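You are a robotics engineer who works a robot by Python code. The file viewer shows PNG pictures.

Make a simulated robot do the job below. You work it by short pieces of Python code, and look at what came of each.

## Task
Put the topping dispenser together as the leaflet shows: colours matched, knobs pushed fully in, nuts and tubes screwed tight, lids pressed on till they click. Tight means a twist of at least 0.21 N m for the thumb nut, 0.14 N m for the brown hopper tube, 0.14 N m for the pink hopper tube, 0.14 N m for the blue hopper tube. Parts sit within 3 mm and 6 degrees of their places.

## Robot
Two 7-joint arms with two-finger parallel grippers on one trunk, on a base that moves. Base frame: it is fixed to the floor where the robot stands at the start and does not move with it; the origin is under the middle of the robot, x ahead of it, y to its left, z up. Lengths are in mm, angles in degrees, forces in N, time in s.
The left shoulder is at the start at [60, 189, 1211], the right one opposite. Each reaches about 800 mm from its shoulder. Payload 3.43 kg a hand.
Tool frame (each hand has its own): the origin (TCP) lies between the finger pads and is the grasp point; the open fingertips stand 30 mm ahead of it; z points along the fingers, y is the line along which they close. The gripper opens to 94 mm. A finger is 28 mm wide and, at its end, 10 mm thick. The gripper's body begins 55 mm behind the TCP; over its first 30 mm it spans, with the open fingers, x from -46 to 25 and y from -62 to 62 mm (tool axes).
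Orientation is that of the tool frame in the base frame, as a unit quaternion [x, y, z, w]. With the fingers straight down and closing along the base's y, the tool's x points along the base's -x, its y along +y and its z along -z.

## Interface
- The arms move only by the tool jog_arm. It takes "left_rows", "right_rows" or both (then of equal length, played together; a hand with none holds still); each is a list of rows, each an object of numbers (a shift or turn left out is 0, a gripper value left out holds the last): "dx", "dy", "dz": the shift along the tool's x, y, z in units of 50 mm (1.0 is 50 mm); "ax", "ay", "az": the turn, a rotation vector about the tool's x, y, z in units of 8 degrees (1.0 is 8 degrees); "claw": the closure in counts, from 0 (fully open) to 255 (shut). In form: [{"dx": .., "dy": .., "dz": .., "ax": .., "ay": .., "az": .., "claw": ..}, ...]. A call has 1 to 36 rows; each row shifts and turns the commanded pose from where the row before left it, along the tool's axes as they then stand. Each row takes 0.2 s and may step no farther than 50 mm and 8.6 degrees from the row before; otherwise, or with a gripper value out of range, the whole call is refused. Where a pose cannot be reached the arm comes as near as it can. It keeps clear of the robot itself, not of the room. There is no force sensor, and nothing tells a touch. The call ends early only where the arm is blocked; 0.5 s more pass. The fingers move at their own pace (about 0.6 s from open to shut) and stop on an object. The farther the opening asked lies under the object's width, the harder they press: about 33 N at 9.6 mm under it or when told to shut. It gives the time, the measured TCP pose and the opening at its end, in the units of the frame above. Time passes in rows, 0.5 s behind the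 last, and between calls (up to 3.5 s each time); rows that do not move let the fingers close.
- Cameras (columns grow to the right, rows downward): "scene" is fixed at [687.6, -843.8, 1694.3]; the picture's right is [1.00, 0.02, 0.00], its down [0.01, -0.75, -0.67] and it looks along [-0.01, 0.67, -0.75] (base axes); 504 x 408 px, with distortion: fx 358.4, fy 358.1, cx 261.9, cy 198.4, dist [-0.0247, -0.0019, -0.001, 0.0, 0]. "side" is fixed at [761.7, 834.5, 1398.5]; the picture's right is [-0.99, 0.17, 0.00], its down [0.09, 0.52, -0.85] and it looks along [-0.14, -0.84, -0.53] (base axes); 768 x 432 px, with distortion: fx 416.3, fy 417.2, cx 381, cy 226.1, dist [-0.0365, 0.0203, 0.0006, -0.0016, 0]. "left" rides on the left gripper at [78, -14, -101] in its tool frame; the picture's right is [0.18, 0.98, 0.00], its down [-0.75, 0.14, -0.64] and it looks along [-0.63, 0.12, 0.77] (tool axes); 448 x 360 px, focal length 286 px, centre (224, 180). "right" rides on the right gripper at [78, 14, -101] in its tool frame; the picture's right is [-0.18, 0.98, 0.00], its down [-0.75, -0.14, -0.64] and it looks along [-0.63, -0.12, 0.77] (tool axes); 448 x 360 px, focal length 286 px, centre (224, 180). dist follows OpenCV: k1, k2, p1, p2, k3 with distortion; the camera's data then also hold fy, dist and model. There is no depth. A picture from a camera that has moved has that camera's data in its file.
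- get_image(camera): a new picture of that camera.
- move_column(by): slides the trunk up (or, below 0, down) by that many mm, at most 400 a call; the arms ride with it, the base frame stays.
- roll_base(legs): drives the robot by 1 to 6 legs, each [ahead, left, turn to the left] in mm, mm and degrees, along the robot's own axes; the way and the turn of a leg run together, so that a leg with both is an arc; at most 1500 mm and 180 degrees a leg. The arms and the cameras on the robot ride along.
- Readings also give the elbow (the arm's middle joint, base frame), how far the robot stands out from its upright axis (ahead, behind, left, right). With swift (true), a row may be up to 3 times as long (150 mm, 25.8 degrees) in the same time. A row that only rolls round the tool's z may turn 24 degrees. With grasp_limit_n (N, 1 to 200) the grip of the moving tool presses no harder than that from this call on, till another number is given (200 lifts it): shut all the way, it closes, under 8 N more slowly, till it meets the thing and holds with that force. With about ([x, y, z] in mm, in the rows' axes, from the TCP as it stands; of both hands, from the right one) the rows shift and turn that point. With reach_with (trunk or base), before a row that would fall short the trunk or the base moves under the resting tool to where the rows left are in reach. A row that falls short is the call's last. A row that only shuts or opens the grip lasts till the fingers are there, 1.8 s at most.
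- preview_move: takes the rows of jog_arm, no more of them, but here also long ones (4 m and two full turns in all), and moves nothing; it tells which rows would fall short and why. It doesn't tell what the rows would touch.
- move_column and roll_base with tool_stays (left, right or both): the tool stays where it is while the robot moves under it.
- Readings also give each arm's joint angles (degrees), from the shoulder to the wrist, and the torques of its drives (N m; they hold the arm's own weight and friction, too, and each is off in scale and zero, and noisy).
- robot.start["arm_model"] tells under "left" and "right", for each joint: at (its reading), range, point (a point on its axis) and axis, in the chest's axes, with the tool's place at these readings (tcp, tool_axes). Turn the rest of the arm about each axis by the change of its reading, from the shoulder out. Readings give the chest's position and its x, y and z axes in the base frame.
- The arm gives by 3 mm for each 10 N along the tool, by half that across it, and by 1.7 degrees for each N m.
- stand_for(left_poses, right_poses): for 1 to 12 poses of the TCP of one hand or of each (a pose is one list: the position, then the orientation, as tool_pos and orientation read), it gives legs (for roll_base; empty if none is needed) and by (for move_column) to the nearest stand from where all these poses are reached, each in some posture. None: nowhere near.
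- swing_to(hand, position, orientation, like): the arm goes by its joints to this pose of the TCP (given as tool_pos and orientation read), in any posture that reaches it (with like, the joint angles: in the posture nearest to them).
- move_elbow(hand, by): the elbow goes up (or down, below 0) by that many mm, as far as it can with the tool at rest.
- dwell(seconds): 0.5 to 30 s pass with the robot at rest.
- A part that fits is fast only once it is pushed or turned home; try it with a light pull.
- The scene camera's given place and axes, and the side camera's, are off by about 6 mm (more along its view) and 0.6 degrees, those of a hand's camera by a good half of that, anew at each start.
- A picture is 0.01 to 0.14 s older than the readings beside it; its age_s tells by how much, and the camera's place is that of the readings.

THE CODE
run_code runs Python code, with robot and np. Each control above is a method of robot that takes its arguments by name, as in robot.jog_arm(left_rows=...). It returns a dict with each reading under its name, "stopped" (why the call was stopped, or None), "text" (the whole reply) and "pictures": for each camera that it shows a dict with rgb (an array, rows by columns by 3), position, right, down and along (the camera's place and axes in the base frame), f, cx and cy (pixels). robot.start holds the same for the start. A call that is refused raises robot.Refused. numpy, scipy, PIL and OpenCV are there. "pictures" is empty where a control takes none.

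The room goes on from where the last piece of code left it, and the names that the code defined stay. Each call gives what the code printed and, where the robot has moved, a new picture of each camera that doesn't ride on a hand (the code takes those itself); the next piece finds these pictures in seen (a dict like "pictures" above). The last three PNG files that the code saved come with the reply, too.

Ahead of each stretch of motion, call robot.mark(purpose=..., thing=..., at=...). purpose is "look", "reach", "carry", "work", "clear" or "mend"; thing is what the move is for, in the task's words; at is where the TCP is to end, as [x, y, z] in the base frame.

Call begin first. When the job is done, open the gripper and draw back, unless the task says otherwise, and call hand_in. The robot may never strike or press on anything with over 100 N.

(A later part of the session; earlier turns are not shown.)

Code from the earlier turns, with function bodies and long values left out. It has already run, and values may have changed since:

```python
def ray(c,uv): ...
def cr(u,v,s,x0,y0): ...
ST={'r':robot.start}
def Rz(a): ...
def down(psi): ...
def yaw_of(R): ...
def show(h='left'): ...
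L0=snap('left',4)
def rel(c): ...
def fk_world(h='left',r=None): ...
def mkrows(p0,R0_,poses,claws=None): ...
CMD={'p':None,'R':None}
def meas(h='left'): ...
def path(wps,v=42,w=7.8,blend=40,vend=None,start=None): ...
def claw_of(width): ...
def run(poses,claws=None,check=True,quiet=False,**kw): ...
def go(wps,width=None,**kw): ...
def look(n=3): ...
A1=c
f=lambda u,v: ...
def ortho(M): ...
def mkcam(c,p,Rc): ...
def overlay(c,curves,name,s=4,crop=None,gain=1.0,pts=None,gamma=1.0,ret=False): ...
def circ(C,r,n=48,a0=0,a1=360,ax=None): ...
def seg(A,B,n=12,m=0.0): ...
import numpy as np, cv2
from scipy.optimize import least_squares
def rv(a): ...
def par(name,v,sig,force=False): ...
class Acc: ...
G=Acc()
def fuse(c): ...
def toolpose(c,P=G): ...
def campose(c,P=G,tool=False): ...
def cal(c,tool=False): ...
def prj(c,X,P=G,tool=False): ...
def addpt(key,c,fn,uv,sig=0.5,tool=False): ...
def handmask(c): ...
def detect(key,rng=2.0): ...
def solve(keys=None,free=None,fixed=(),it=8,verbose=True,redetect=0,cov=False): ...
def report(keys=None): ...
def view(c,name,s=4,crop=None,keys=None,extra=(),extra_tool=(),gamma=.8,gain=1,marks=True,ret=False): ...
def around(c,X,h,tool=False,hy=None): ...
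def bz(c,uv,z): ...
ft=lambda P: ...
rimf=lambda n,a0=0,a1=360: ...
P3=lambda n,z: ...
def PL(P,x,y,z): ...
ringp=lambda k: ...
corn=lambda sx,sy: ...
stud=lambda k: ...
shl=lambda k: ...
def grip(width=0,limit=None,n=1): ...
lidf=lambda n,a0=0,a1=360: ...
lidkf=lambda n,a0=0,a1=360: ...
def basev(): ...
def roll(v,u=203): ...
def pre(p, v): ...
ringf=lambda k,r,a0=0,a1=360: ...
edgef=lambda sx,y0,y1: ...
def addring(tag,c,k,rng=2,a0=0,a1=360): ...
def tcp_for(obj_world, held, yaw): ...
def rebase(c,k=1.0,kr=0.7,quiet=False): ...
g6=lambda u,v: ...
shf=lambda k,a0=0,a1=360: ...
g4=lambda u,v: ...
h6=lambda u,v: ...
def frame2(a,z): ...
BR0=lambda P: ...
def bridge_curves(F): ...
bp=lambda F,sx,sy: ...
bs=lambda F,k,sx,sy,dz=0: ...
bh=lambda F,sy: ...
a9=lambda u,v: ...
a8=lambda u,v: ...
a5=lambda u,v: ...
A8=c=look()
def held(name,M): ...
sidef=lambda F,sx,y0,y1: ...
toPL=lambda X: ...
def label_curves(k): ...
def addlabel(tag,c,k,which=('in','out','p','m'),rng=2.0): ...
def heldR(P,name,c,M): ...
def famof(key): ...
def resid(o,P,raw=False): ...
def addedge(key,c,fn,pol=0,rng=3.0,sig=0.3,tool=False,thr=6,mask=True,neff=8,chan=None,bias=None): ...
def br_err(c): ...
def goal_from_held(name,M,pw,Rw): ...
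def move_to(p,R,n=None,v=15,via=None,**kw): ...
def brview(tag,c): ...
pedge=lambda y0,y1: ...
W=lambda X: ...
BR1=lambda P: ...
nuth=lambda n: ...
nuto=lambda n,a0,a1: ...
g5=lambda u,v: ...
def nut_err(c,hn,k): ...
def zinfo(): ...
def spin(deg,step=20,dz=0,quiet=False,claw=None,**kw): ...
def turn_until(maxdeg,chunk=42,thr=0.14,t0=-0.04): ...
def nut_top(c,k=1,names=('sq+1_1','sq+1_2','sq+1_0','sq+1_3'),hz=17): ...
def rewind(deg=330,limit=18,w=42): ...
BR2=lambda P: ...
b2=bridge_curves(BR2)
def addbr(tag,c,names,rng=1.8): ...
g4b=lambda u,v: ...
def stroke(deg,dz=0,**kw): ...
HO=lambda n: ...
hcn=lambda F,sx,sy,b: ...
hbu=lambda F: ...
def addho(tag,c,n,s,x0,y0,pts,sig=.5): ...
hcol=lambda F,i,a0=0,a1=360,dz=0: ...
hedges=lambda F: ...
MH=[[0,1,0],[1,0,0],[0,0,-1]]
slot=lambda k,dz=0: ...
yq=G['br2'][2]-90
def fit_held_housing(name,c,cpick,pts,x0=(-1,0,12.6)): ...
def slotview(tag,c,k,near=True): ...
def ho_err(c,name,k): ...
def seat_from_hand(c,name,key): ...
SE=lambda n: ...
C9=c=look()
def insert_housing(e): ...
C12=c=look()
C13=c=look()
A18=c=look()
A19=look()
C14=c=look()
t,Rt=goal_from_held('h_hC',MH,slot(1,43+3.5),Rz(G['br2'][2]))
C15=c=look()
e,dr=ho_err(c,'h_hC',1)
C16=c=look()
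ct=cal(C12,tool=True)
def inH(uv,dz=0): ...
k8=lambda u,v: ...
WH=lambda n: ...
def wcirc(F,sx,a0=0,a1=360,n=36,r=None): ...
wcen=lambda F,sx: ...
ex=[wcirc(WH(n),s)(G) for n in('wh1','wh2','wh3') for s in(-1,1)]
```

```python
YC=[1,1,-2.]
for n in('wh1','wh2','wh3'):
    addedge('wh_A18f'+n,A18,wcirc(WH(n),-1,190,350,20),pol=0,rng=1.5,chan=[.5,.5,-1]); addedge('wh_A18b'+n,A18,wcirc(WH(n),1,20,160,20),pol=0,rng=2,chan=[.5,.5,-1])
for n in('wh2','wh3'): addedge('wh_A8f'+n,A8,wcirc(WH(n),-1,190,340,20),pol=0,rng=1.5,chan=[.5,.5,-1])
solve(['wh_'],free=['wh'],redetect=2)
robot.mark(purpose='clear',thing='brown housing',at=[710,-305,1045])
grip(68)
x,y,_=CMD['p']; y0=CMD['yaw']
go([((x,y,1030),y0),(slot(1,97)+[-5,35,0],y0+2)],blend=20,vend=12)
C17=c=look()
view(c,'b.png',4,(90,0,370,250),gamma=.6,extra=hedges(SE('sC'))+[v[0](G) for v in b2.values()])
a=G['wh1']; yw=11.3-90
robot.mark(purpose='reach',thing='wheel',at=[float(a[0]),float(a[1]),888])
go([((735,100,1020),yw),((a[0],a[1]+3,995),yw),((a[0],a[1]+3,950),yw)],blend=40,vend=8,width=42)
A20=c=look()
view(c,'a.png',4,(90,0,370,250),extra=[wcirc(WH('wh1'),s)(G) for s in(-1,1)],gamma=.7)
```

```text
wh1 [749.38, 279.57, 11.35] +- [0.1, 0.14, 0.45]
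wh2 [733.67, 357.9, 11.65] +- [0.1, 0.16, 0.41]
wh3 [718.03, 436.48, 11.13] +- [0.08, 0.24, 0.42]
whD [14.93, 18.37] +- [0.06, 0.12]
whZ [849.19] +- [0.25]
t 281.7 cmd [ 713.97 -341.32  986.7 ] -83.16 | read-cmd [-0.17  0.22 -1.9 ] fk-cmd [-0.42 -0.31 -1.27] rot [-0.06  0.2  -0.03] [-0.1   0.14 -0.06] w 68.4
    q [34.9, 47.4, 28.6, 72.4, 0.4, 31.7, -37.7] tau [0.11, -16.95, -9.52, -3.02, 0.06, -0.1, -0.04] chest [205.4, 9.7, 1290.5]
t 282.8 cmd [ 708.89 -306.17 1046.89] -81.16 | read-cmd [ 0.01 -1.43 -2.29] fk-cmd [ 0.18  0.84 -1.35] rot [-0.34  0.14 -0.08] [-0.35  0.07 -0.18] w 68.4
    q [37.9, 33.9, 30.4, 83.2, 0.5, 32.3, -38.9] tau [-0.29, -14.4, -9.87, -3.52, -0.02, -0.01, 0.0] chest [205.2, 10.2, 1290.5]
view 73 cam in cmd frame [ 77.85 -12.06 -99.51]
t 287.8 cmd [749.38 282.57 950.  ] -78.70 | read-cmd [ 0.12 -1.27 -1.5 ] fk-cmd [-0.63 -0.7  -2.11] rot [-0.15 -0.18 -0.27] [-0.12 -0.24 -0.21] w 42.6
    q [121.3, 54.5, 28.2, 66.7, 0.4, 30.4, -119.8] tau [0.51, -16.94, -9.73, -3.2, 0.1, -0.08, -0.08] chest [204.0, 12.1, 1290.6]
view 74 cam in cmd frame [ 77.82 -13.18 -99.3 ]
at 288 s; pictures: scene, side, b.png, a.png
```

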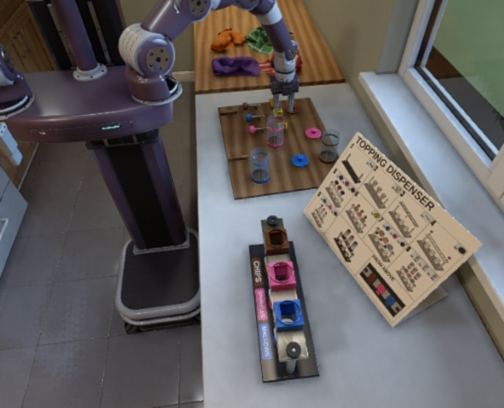

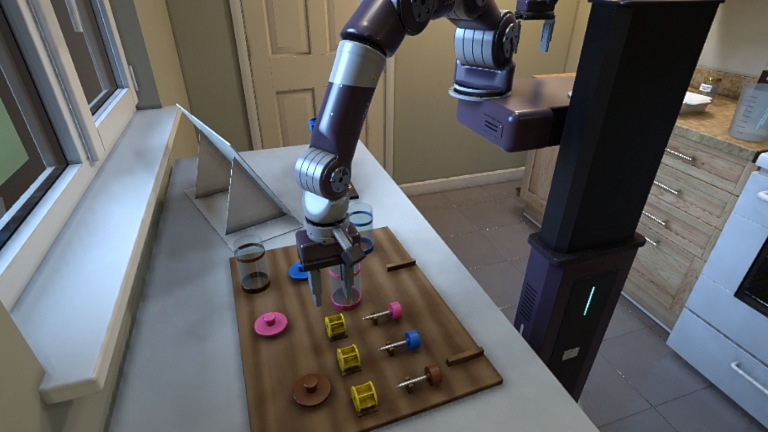

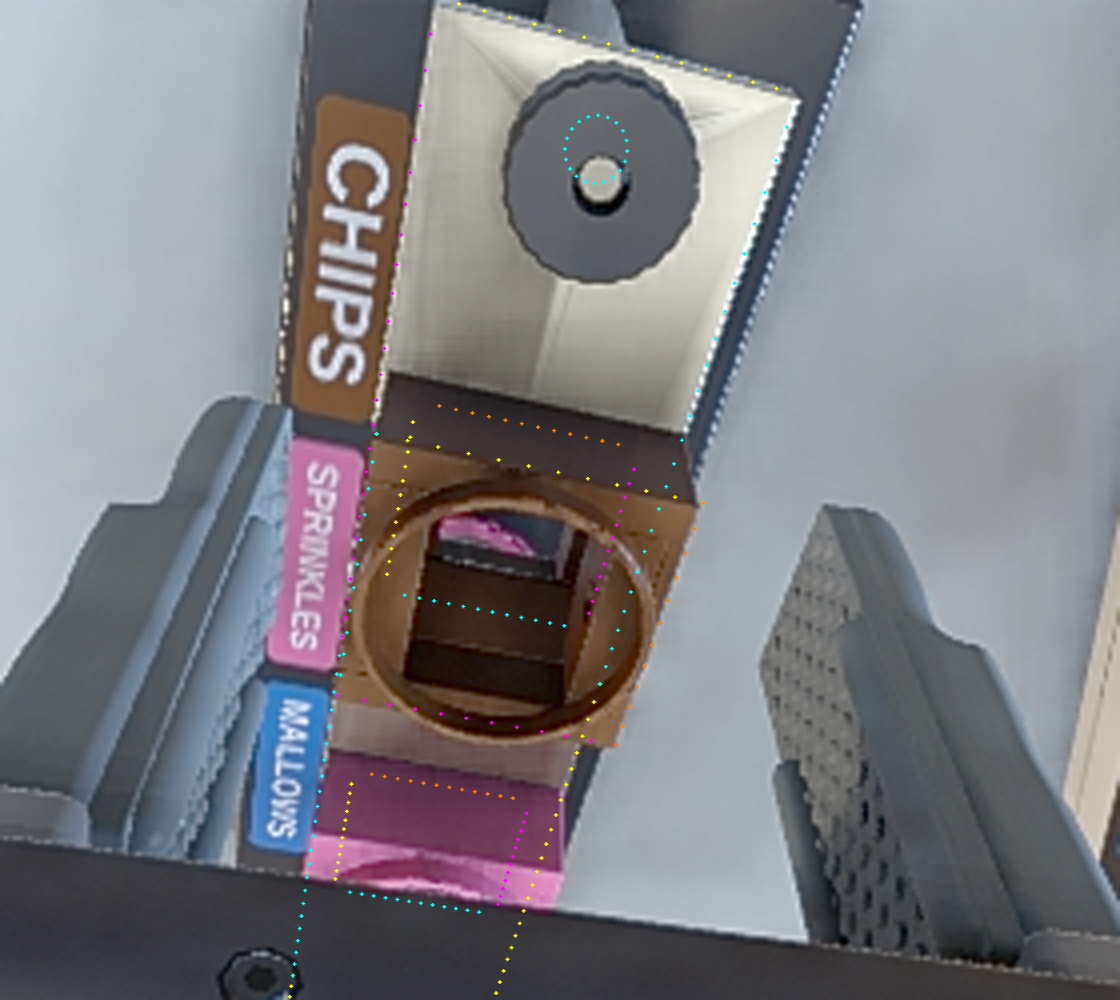

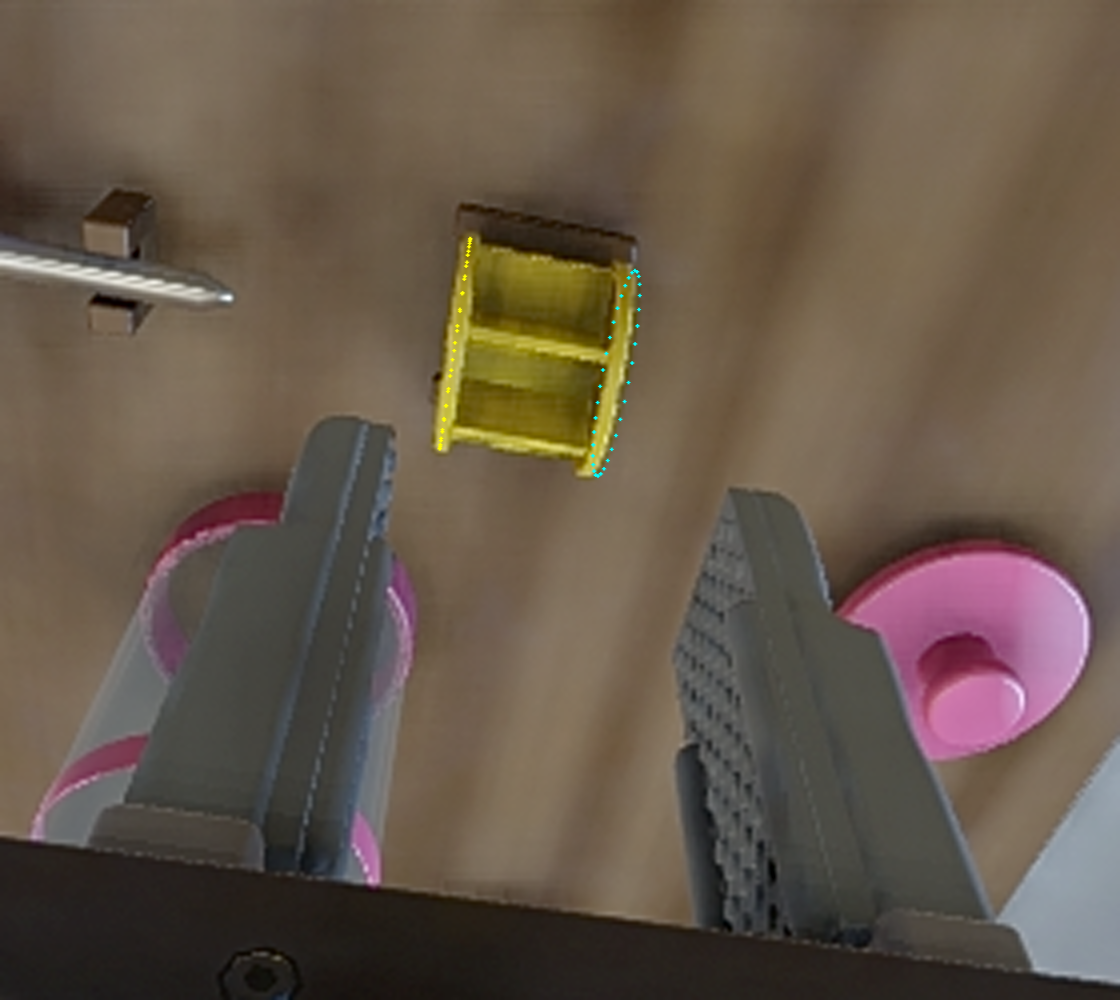

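```python
rebase(A20,.7,.4)
a=G['wh1']; t=np.array([a[0]-.3,a[1],G['whZ']+G['whD'][1]+20])
go([(t+[0,0,30],yw),(t,yw)],blend=10,v=25,vend=6)
grip(0,15)
A21=c=look(); assert 26<ST['r']['left_gripper_width']<31.5
view(c,'b.png',6,(150,50,310,200),extra=[wcirc(WH('wh1'),s)(G) for s in(-1,1)],gamma=.7)
seatp=lambda n,dz=0:SE(n)(G)(0,0,dz)
robot.mark(purpose='carry',thing='wheel',at=[float(seatp('sC')[0]),float(seatp('sC')[1]),1017])
x,y,_=CMD['p']
go([((x,y,1015),yw),((735,0,1055),yw-2),(slot(1,115),yq),(slot(1,102),yq)],blend=50,vend=6)
C18=c=look()
view(c,'a.png',5,(120,20,340,220),gamma=.6,extra=hedges(SE('sC'))+[v[0](G) for v in b2.values()])
```

```text
rebase [ 0.2  -0.8  -1.72] [-0.1  -0.24 -0.28]
t 289.2 cmd [749.08 279.57 887.56] -78.70 | read-cmd [ 1.42  0.13 -1.26] fk-cmd [-0.95  0.56 -0.64] rot [-0.32 -0.03  0.15] [-0.28 -0.11  0.29] w 42.6
    q [121.2, 65.1, 27.5, 59.6, 0.5, 27.8, -119.3] tau [-0.21, -17.38, -9.44, -3.13, 0.05, -0.16, -0.01] chest [204.0, 12.2, 1290.6]
t 290.3 cmd [749.08 279.57 887.56] -78.70 | read-cmd [ 1.52  0.13 -1.56] fk-cmd [-1.21  0.38 -1.11] rot [0.07 0.09 0.31] [-0.17  0.12  0.34] w 29.8
    q [121.1, 65.2, 27.5, 59.5, 0.0, 27.9, -118.7] tau [0.14, -17.08, -9.28, -3.1, 0.02, -0.09, -0.04] chest [204.0, 12.2, 1290.6]
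view 75 cam in cmd frame [ 79.16 -12.2  -99.64]
t 295.8 cmd [ 713.89 -341.17 1051.89] -83.18 | read-cmd [ 1.21 -0.63 -0.39] fk-cmd [ 0.85  2.86 -0.26] rot [-0.09  0.08 -0.17] [-0.06  0.24 -0.03] w 29.8
    q [35.2, 38.3, 27.4, 76.7, 0.3, 37.7, -37.9] tau [0.07, -15.98, -10.01, -3.61, 0.01, 0.02, -0.01] chest [205.2, 10.8, 1291.4]
view 76 cam in cmd frame [  78.38  -12.27 -100.81]
at 296 s; pictures: scene, side, b.png, a.png
```

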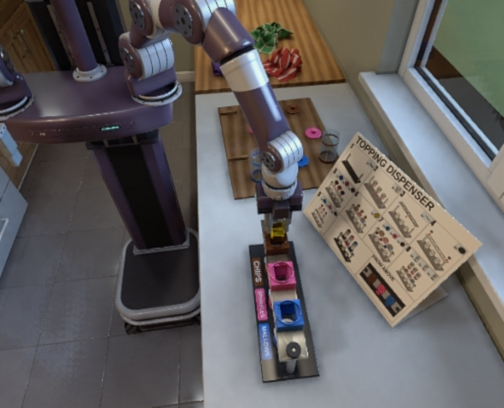

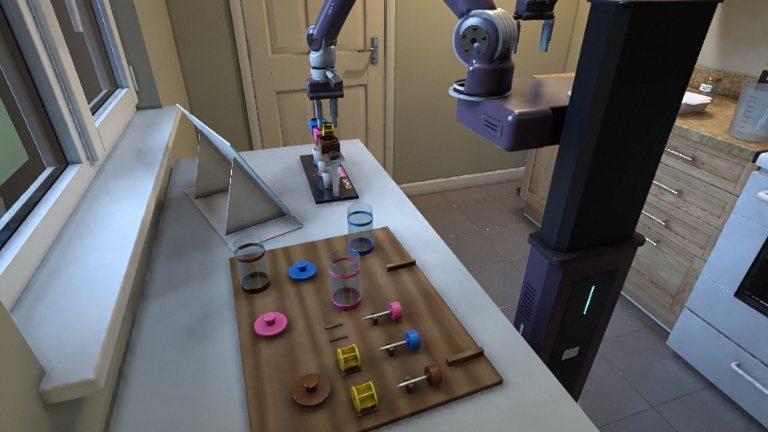

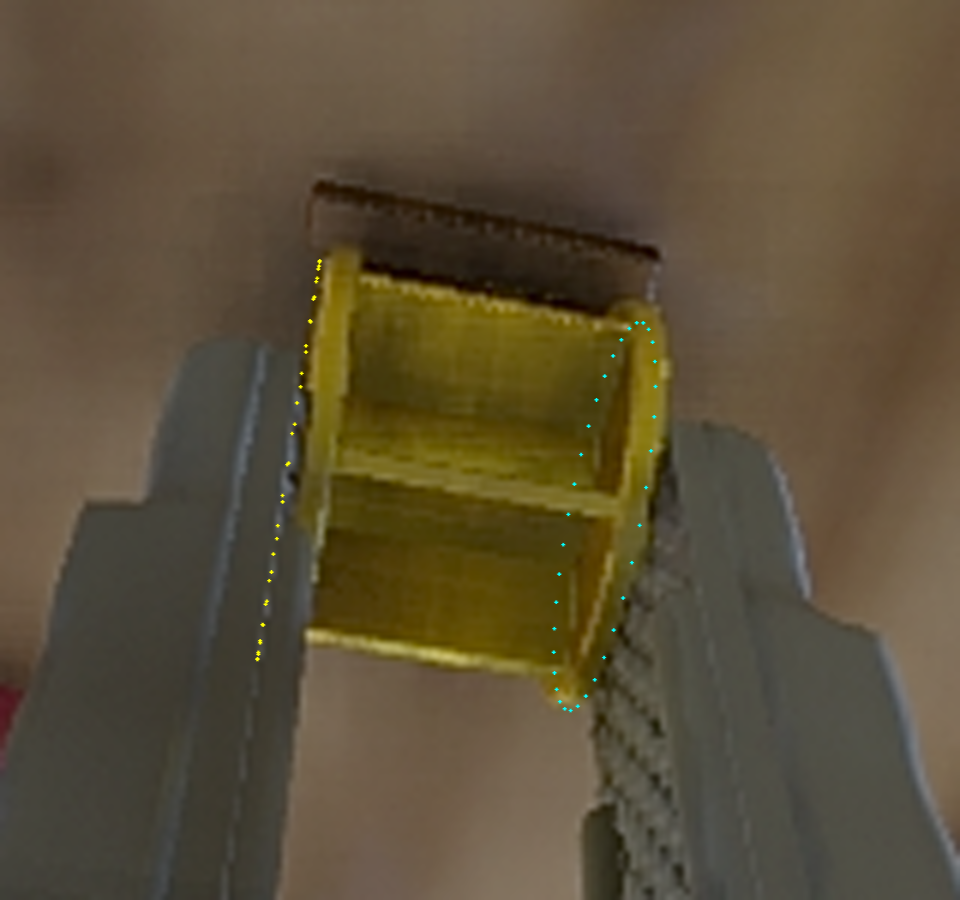

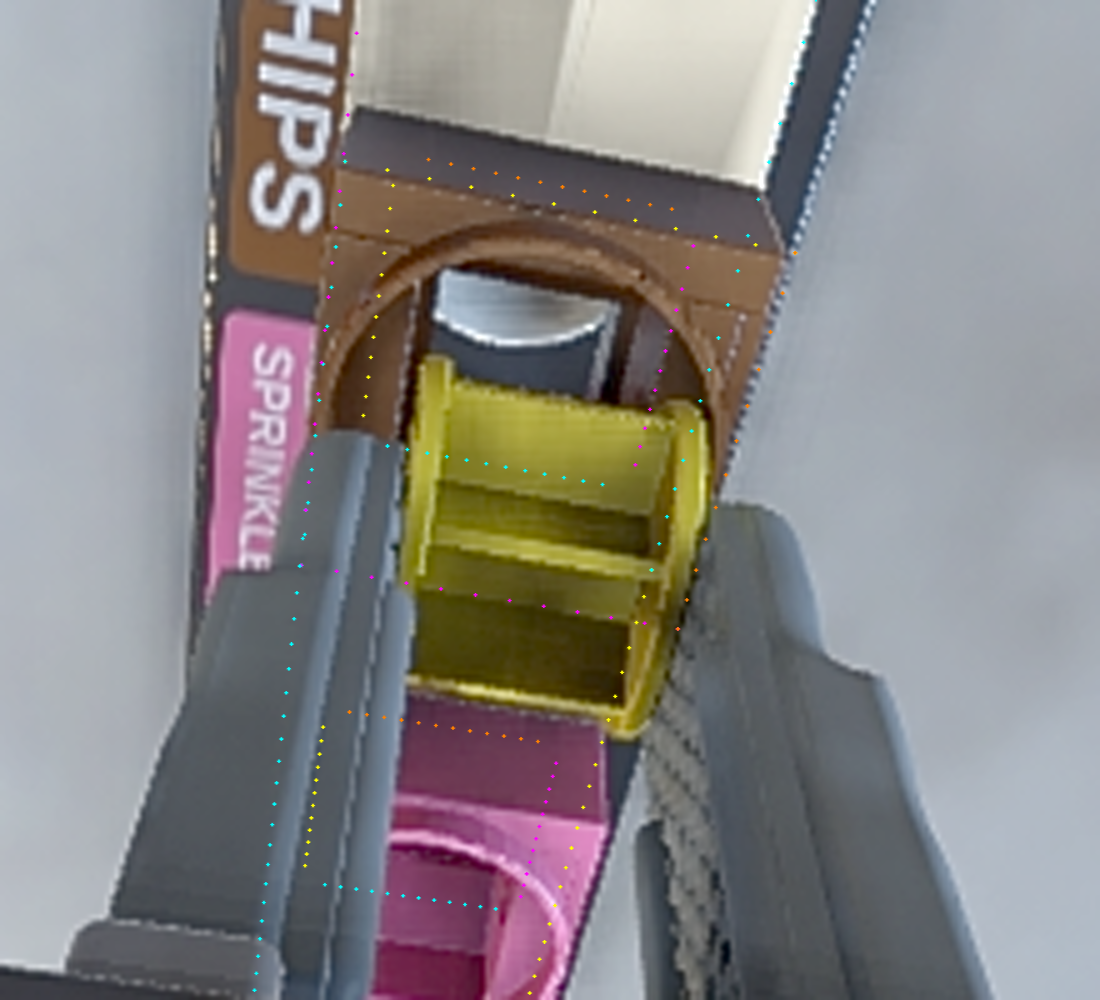

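```python
def addse(tag,c,n,conv,pts,sig=.55):
    for k,uv in pts.items(): addpt('se%s%s%s'%(tag,n,k),c,hbu(SE(n)) if k=='b' else hcn(SE(n),*k),conv(*uv),sig)
g5b=lambda u,v:cr(u,v,5,120,20)
addse('C17',C17,'sC',g4b,{(-1,1,0):(374,438),(1,1,0):(698,505),(-1,1,1):(388,372),(1,1,1):(684,434),(1,-1,0):(613,749),(-1,-1,0):(333,703)})
addse('C18',C18,'sC',g5b,{(-1,1,0):(334,163),(1,1,0):(786,254),(-1,1,1):(357,106),(1,1,1):(765,189)})
addse('C13',C13,'sP',g4b,{(-1,1,0):(372,421),(1,1,0):(696,507),(1,1,1):(680,434),(-1,1,1):(392,357),(1,-1,0):(598,747),(-1,-1,0):(320,689)})
addse('C9',C9,'sB',g4b,{(-1,1,0):(378,424),(1,1,0):(700,509),(1,1,1):(683,434),(-1,1,1):(395,360),(1,-1,0):(603,745),(-1,-1,0):(323,688)})
addlabel('C17',C17,1,('in','out','p','m')); addlabel('C17',C17,0,('out','p')); addlabel('C18',C18,1,('out',)); addpt('pl_C17stud',C17,stud(1),g4b(600,179),.4)
solve(redetect=1,verbose=['sC','sP','sB','br2','he','v76','hoD']); report(['seC18','seC17'])
print([Rz(-G['br2'][2])@(seatp(n)-slot(k)) for n,k in(('sC',1),('sP',0),('sB',-1))])
def fit_wheel(name,c,cpick,vnear,vfar):
    z0=toolpose(cpick)[0][2]-G['whZ']
    def ext(x0,z0):
        t=np.radians(np.arange(0,360,1.)); X=np.stack([x0+G['whD'][1]*np.cos(t),np.full(360,13.8),z0+G['whD'][1]*np.sin(t)],1); v=prj(c,X,tool=True)[:,1]; return v.min(),v.max()
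    r=least_squares(lambda x:[(ext(*x)[0]+ext(*x)[1]-vnear-vfar)/2/.4,(x[1]-z0)/.5],[0,z0]); print(name,r.x,'extent',np.array(ext(*r.x))-[vnear,vfar])
    par(name,[r.x[0],0,r.x[1]],.3,force=True)
fit_wheel('h_w1',C18,A21,g5b(685,398)[1],g5b(622,740)[1])
def wh_err(c,name,s):
    p,R=toolpose(c); e=p+R@G[name]-seatp(s); print('wheel axis - housing top centre',Rz(-G[s][2])@e,'dyaw',yaw_of(R)+90-G[s][2]); return e
wh_err(C18,'h_w1','sC')
rebase(C18,.7,.5)
ys=G['sC'][2]-90
move_to(tcp_for(seatp('sC',21),G['h_w1'],ys),down(ys))
C19=c=look(); e=wh_err(c,'h_w1','sC')
view(c,'a.png',5,(120,20,340,220),gamma=.6,extra=hedges(SE('sC')))
```

```text
br2 [725.17, -435.48, 6.84] +- [0.12, 0.13, 0.05]
he [2.0, -2.24, -2.91, 0.06, 0.1, -0.38] +- [0.15, 0.1, 0.38, 0.03, 0.04, 0.03]
hoD [27.83, 27.94, 27.48] +- [0.06, 0.07, 0.18]
sB [736.67, -529.65, 7.23] +- [0.23, 0.27, 0.26]
sC [714.89, -342.27, 7.04] +- [0.2, 0.25, 0.21]
sP [724.9, -435.66, 7.01] +- [0.22, 0.26, 0.26]
v76 [0.27, 0.06, -0.12, 0.01, 0.01, -0.0] +- [0.24, 0.29, 0.44, 0.07, 0.06, 0.07]
seC17sC(-1, 1, 0) [-0.7, 0.4]
seC17sC(1, 1, 0) [0.2, 0.5]
seC17sC(-1, 1, 1) [0.3, -0.4]
seC17sC(1, 1, 1) [-0.1, -0.1]
seC17sC(1, -1, 0) [-0.1, -0.1]
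seC17sC(-1, -1, 0) [0.3, -0.7]
seC18sC(-1, 1, 0) [0.4, 0.6]
seC18sC(1, 1, 0) [0.4, 0.2]
seC18sC(-1, 1, 1) [0.1, -0.3]
seC18sC(1, 1, 1) [-0.9, -0.6]
[array([ 0.89, -1.2 , 27.48]), array([-0.3 , -0.15, 27.48]), array([ 0.2 ,  0.1 , 27.48])]
h_w1 [ 1.03 36.41] extent [ 1.56 -1.56]
wheel axis - housing top centre [ 0.48  2.57 37.5 ] dyaw -0.3387418859776785
rebase [ 1.37  0.53 -0.5 ] [-0.07  0.12 -0.11]
t 296.7 cmd [ 715.02 -343.29 1034.9 ] -82.96 | read-cmd [-1.62 -0.71 -0.5 ] fk-cmd [-0.99  1.66  0.83] rot [ 0.01 -0.16  0.18] [-0.02 -0.23  0.26] w 29.8
    q [34.7, 40.4, 27.9, 75.6, -0.3, 35.9, -36.4] tau [0.14, -16.41, -9.81, -3.31, 0.1, -0.04, -0.07] chest [205.1, 10.6, 1291.4]
view 77 cam in cmd frame [  78.92  -14.15 -101.5 ]
wheel axis - housing top centre [-0.53  0.52 21.08] dyaw 0.19938648049342067
at 297 s; pictures: scene, side, a.png
```

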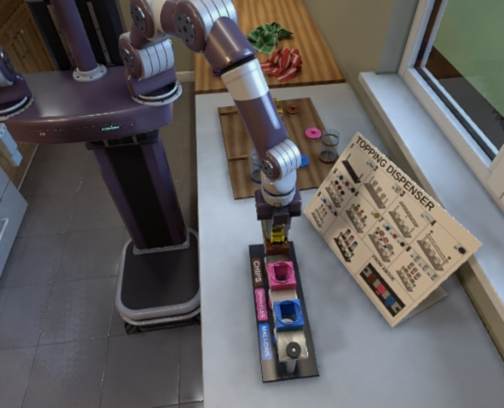

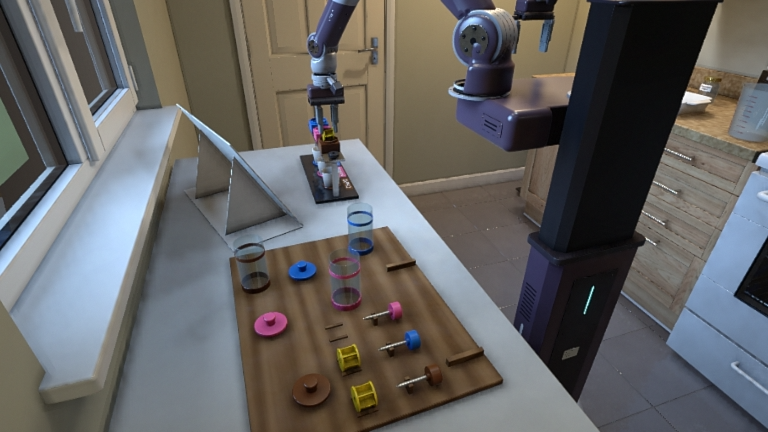

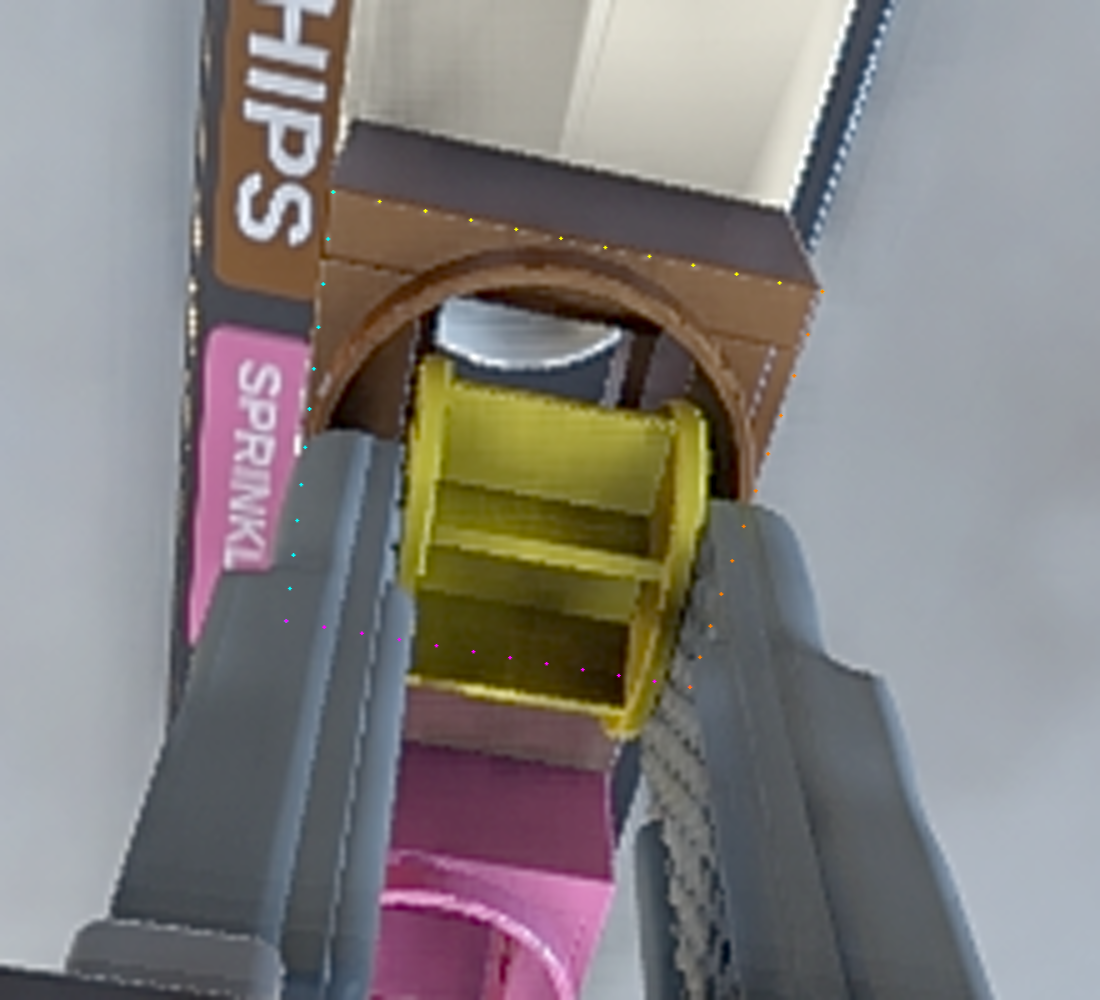

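```python
import inspect
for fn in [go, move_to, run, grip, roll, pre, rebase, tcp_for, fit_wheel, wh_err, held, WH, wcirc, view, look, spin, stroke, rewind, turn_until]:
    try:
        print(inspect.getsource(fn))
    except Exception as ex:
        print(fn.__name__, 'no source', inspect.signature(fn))
print(CMD)
```

```text
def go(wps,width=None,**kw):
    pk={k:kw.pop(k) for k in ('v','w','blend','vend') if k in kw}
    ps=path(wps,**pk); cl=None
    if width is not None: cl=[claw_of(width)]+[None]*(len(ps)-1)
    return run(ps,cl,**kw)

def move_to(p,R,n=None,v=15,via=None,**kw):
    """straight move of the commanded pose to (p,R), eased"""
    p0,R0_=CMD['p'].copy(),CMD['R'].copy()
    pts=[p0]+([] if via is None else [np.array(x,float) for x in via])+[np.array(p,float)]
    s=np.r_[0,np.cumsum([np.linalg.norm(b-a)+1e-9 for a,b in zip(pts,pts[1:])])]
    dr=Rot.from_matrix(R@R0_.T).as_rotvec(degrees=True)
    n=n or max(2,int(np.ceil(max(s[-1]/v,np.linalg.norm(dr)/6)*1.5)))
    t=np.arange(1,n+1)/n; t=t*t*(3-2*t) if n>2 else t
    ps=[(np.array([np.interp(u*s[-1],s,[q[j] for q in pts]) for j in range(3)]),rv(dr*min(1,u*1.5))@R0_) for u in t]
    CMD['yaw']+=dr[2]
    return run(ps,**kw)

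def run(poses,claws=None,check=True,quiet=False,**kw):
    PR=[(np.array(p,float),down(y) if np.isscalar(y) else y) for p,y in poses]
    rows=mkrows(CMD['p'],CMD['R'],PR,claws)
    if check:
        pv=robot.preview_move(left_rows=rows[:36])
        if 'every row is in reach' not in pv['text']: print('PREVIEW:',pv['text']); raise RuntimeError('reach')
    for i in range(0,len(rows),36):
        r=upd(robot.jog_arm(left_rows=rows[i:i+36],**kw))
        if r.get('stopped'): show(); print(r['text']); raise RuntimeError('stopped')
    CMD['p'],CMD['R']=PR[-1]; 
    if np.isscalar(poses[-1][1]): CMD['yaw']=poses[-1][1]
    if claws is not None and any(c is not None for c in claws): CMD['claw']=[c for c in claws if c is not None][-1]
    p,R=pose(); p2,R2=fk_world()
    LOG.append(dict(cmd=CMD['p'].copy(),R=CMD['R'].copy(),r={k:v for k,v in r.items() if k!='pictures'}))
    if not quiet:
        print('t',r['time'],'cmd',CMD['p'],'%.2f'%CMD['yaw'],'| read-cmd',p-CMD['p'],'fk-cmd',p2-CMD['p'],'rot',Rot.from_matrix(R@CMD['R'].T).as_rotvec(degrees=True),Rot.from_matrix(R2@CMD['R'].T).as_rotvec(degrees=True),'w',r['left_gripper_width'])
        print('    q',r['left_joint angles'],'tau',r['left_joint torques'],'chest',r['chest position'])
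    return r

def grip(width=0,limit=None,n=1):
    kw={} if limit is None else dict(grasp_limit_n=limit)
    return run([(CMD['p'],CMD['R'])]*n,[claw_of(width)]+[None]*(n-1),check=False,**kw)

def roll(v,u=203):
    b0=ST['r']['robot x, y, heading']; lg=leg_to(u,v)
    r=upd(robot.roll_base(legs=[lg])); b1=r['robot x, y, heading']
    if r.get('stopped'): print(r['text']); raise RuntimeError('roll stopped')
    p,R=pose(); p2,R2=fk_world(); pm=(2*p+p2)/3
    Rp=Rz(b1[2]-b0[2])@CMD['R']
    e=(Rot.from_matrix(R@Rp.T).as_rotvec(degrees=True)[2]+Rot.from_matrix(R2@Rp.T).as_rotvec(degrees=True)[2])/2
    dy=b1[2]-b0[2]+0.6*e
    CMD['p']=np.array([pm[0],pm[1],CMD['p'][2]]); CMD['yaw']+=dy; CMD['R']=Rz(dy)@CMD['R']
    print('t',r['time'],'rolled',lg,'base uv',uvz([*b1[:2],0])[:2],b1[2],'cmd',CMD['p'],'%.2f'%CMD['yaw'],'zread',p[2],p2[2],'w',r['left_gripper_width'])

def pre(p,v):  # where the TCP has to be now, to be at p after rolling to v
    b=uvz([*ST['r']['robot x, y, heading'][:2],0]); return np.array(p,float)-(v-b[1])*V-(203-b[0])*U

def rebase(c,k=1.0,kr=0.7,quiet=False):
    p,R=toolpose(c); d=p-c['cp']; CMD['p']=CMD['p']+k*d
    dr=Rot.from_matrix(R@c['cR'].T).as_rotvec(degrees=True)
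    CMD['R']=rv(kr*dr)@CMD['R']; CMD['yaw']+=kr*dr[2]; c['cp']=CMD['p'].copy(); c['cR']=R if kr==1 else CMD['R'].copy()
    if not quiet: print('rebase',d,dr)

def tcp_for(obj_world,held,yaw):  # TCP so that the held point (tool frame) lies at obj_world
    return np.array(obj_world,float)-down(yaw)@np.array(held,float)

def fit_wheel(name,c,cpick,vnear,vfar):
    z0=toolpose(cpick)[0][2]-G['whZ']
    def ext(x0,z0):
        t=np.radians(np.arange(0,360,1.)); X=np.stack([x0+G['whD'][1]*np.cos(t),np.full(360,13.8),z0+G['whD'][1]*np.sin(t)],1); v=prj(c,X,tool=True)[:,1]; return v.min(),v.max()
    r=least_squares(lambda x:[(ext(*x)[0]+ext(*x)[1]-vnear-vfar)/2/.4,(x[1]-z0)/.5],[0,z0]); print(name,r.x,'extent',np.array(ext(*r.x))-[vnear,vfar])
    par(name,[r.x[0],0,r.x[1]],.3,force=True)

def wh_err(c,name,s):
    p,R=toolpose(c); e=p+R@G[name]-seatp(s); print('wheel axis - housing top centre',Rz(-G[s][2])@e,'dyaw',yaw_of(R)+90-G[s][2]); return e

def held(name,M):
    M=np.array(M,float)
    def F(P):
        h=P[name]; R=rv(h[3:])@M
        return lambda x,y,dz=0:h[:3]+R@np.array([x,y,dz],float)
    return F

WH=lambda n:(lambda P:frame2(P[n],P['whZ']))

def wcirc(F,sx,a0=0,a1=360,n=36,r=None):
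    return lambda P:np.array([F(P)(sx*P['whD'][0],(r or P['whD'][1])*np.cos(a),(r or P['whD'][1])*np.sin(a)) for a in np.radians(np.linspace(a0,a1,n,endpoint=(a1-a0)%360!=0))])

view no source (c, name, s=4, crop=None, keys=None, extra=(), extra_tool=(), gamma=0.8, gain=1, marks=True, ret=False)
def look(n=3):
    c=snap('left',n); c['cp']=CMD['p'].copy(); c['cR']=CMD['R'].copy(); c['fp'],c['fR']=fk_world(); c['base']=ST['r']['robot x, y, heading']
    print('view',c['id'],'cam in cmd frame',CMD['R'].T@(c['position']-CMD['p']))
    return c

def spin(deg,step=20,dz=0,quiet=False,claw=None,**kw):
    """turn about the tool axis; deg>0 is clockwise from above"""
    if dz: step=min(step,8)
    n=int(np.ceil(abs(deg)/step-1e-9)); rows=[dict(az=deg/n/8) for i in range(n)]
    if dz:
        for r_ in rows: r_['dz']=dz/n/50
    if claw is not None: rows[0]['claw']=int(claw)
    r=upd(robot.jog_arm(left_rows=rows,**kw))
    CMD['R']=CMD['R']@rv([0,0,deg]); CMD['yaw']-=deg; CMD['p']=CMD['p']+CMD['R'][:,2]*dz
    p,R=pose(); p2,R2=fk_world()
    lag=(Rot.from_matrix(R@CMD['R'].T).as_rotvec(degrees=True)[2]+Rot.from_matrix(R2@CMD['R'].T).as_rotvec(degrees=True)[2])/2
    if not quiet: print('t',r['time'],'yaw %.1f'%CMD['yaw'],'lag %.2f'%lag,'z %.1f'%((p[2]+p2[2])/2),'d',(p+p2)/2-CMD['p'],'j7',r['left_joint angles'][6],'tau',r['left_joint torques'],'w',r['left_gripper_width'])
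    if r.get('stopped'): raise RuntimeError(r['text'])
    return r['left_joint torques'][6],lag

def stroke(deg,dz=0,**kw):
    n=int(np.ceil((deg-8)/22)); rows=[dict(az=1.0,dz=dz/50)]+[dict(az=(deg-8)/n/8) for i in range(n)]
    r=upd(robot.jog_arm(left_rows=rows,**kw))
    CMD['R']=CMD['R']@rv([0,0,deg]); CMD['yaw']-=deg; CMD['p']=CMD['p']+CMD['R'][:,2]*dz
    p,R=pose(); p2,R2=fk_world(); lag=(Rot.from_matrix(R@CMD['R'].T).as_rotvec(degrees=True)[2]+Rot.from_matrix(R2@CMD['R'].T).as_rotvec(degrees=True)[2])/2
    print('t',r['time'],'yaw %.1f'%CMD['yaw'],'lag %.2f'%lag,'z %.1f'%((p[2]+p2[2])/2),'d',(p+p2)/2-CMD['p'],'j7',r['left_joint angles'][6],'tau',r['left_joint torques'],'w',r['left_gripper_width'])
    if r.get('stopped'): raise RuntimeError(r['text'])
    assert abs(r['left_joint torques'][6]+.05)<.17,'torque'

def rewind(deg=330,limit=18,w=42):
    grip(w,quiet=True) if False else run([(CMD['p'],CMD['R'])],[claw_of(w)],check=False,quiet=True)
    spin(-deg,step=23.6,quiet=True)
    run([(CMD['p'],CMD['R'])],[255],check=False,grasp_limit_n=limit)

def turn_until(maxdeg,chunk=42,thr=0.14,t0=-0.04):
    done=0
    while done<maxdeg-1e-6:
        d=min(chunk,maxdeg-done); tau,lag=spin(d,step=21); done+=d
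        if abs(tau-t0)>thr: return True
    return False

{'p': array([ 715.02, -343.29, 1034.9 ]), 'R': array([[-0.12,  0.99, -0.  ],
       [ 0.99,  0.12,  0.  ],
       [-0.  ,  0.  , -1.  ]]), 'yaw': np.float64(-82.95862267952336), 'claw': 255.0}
at 297 s; pictures: none, as the robot has not moved
```

```python
C19b=look()
print(G['h_w1'],G['whD'],G['sC'])
e=wh_err(C19b,'h_w1','sC')
view(C19b,'a.png',3)
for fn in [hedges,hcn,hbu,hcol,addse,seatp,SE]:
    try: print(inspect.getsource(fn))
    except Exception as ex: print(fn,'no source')
print(sorted(G.keys()))
```

```text
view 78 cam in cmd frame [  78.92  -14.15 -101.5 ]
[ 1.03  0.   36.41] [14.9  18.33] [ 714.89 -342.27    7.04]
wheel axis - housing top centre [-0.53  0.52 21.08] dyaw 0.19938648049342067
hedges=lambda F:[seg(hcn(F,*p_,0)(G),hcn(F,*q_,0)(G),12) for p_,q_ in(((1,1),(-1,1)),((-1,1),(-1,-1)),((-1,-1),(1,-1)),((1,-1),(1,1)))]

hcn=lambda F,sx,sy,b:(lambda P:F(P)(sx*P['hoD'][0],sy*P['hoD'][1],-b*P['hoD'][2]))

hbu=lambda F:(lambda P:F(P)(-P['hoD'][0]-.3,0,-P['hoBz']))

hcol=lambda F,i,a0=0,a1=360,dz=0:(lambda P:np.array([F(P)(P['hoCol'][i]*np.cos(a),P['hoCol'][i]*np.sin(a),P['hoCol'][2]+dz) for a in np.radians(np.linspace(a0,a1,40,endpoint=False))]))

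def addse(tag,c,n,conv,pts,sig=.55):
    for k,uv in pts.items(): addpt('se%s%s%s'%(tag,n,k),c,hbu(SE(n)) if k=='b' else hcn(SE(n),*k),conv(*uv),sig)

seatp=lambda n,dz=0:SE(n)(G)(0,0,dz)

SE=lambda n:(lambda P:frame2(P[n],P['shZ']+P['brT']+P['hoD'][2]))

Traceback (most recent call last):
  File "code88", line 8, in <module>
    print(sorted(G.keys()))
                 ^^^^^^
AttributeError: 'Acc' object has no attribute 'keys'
at 297 s; pictures: a.png
```

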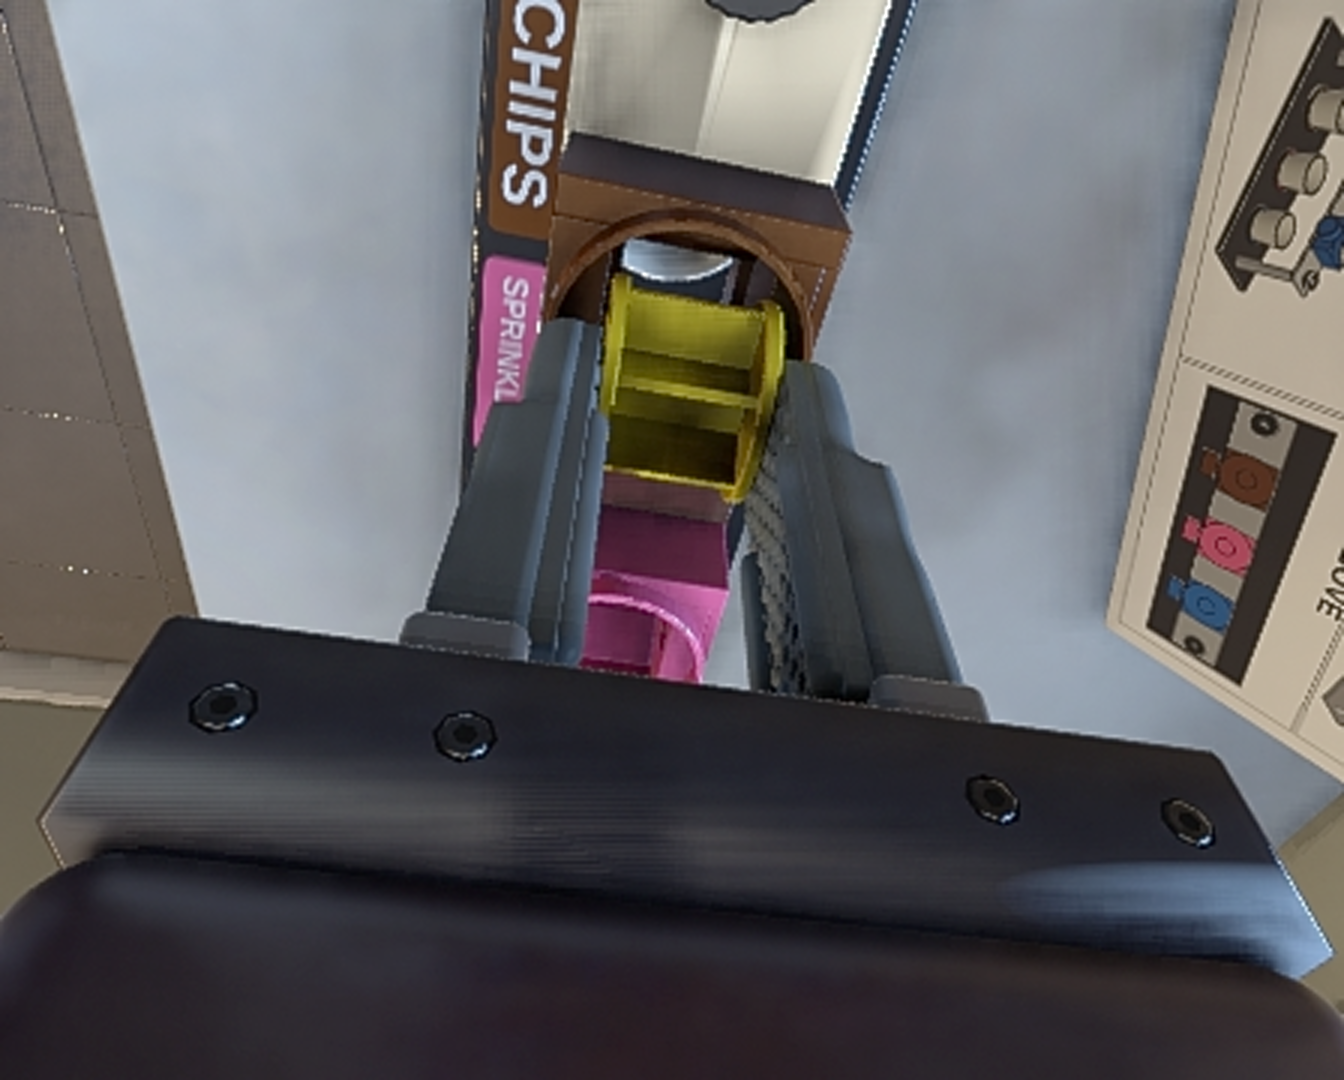

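```python
tp,tR=toolpose(C19b); print(tp, CMD['p'], seatp('sC'), G['hoCol'])
d=-0.5*e; d[2]=0
tgt=CMD['p']+d; tgt[2]=CMD['p'][2]-(tp[2]-30-(seatp('sC')[2]+G['hoCol'][2]))+1.2
print(tgt)
robot.mark(purpose='carry',thing='yellow wheel into the brown housing',at=[float(x) for x in tgt])
move_to(tgt,CMD['R'],v=6)
C20=look(); wh_err(C20,'h_w1','sC'); view(C20,'a.png',4,crop=(100,0,340,240))
```

```text
[ 714.27 -342.85 1034.98] [ 715.02 -343.29 1034.9 ] [ 714.89 -342.27  977.49] [27.  24.5  8. ]
[ 715.32 -343.52 1016.61]
t 298.0 cmd [ 715.32 -343.52 1016.61] -82.96 | read-cmd [-0.02 -0.38  0.19] fk-cmd [-0.01  1.8   0.41] rot [ 0.01 -0.16  0.18] [-0.02 -0.22  0.26] w 29.8
    q [34.8, 43.0, 28.4, 74.1, -0.3, 34.3, -36.5] tau [0.25, -15.94, -10.1, -3.69, -0.02, -0.02, -0.03] chest [205.2, 10.7, 1291.4]
view 79 cam in cmd frame [ 78.32 -13.92 -99.69]
wheel axis - housing top centre [0.65 0.08 2.26] dyaw 0.20447871090430159
at 298 s; pictures: scene, side, a.png
```

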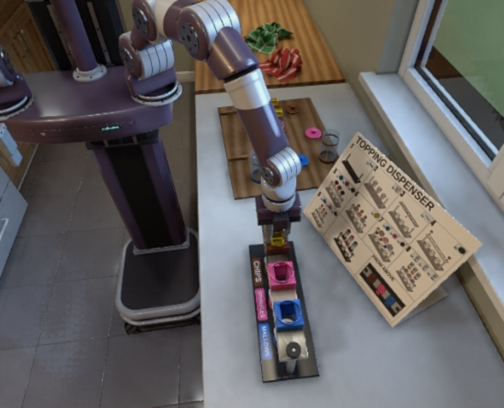

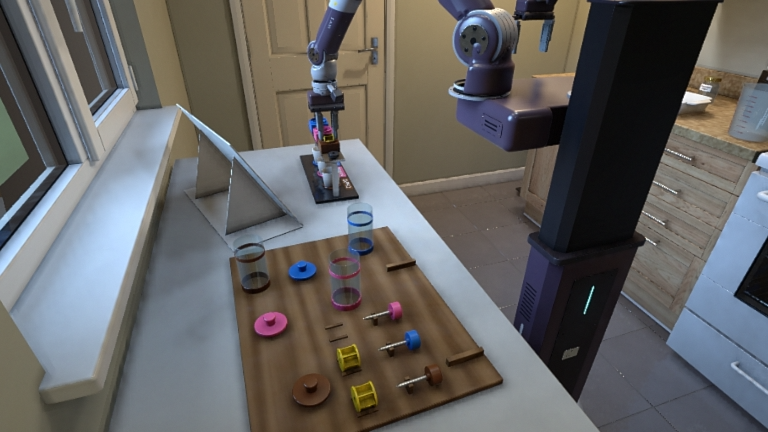

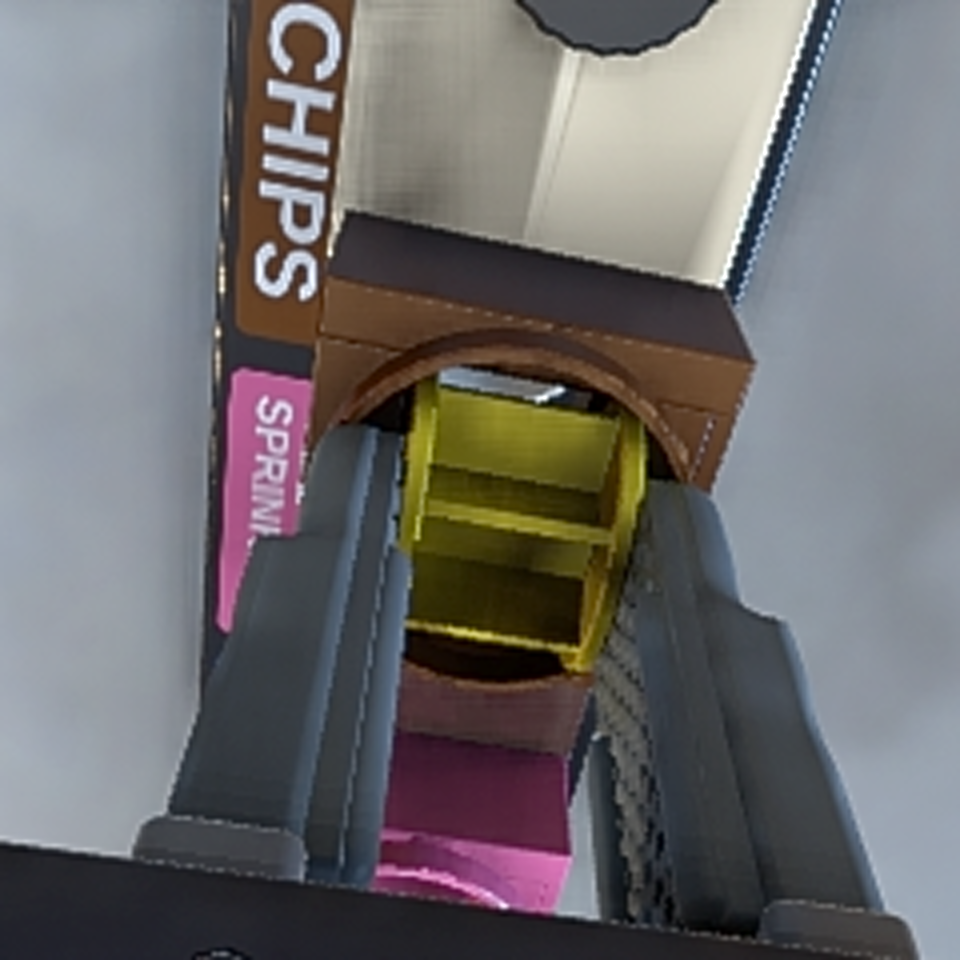

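```python
robot.mark(purpose='clear',thing='yellow wheel in the brown housing',at=[float(CMD['p'][0]),float(CMD['p'][1]),1050.])
grip(42)
C21=look()
p=CMD['p'].copy(); p[2]=1050
move_to(p,CMD['R'],v=20)
C22=look()
view(C21,'a.png',4,crop=(100,0,340,240),marks=False); view(C22,'b.png',4,crop=(100,0,340,240),marks=False)
```

```text
t 298.6 cmd [ 715.32 -343.52 1016.61] -82.96 | read-cmd [ 0.18 -0.18  0.09] fk-cmd [0.25 1.64 1.1 ] rot [ 0.1  -0.24  0.18] [-0.03 -0.23  0.26] w 41.8
    q [34.8, 43.0, 28.3, 74.1, -0.3, 34.4, -36.5] tau [-0.13, -16.19, -9.67, -3.32, 0.09, -0.01, -0.05] chest [205.2, 10.8, 1291.4]
view 80 cam in cmd frame [ 78.38 -13.61 -99.69]
t 299.6 cmd [ 715.32 -343.52 1050.  ] -82.96 | read-cmd [ 0.38 -0.68 -0.5 ] fk-cmd [0.58 1.21 1.87] rot [ 0.01 -0.16  0.18] [-0.09 -0.32  0.27] w 41.8
    q [34.8, 38.7, 27.2, 76.1, -0.3, 37.7, -36.5] tau [0.04, -15.4, -10.21, -3.84, 0.09, 0.01, -0.06] chest [205.0, 10.8, 1291.4]
view 81 cam in cmd frame [  78.65  -14.18 -100.9 ]
at 300 s; pictures: scene, side, a.png, b.png
```

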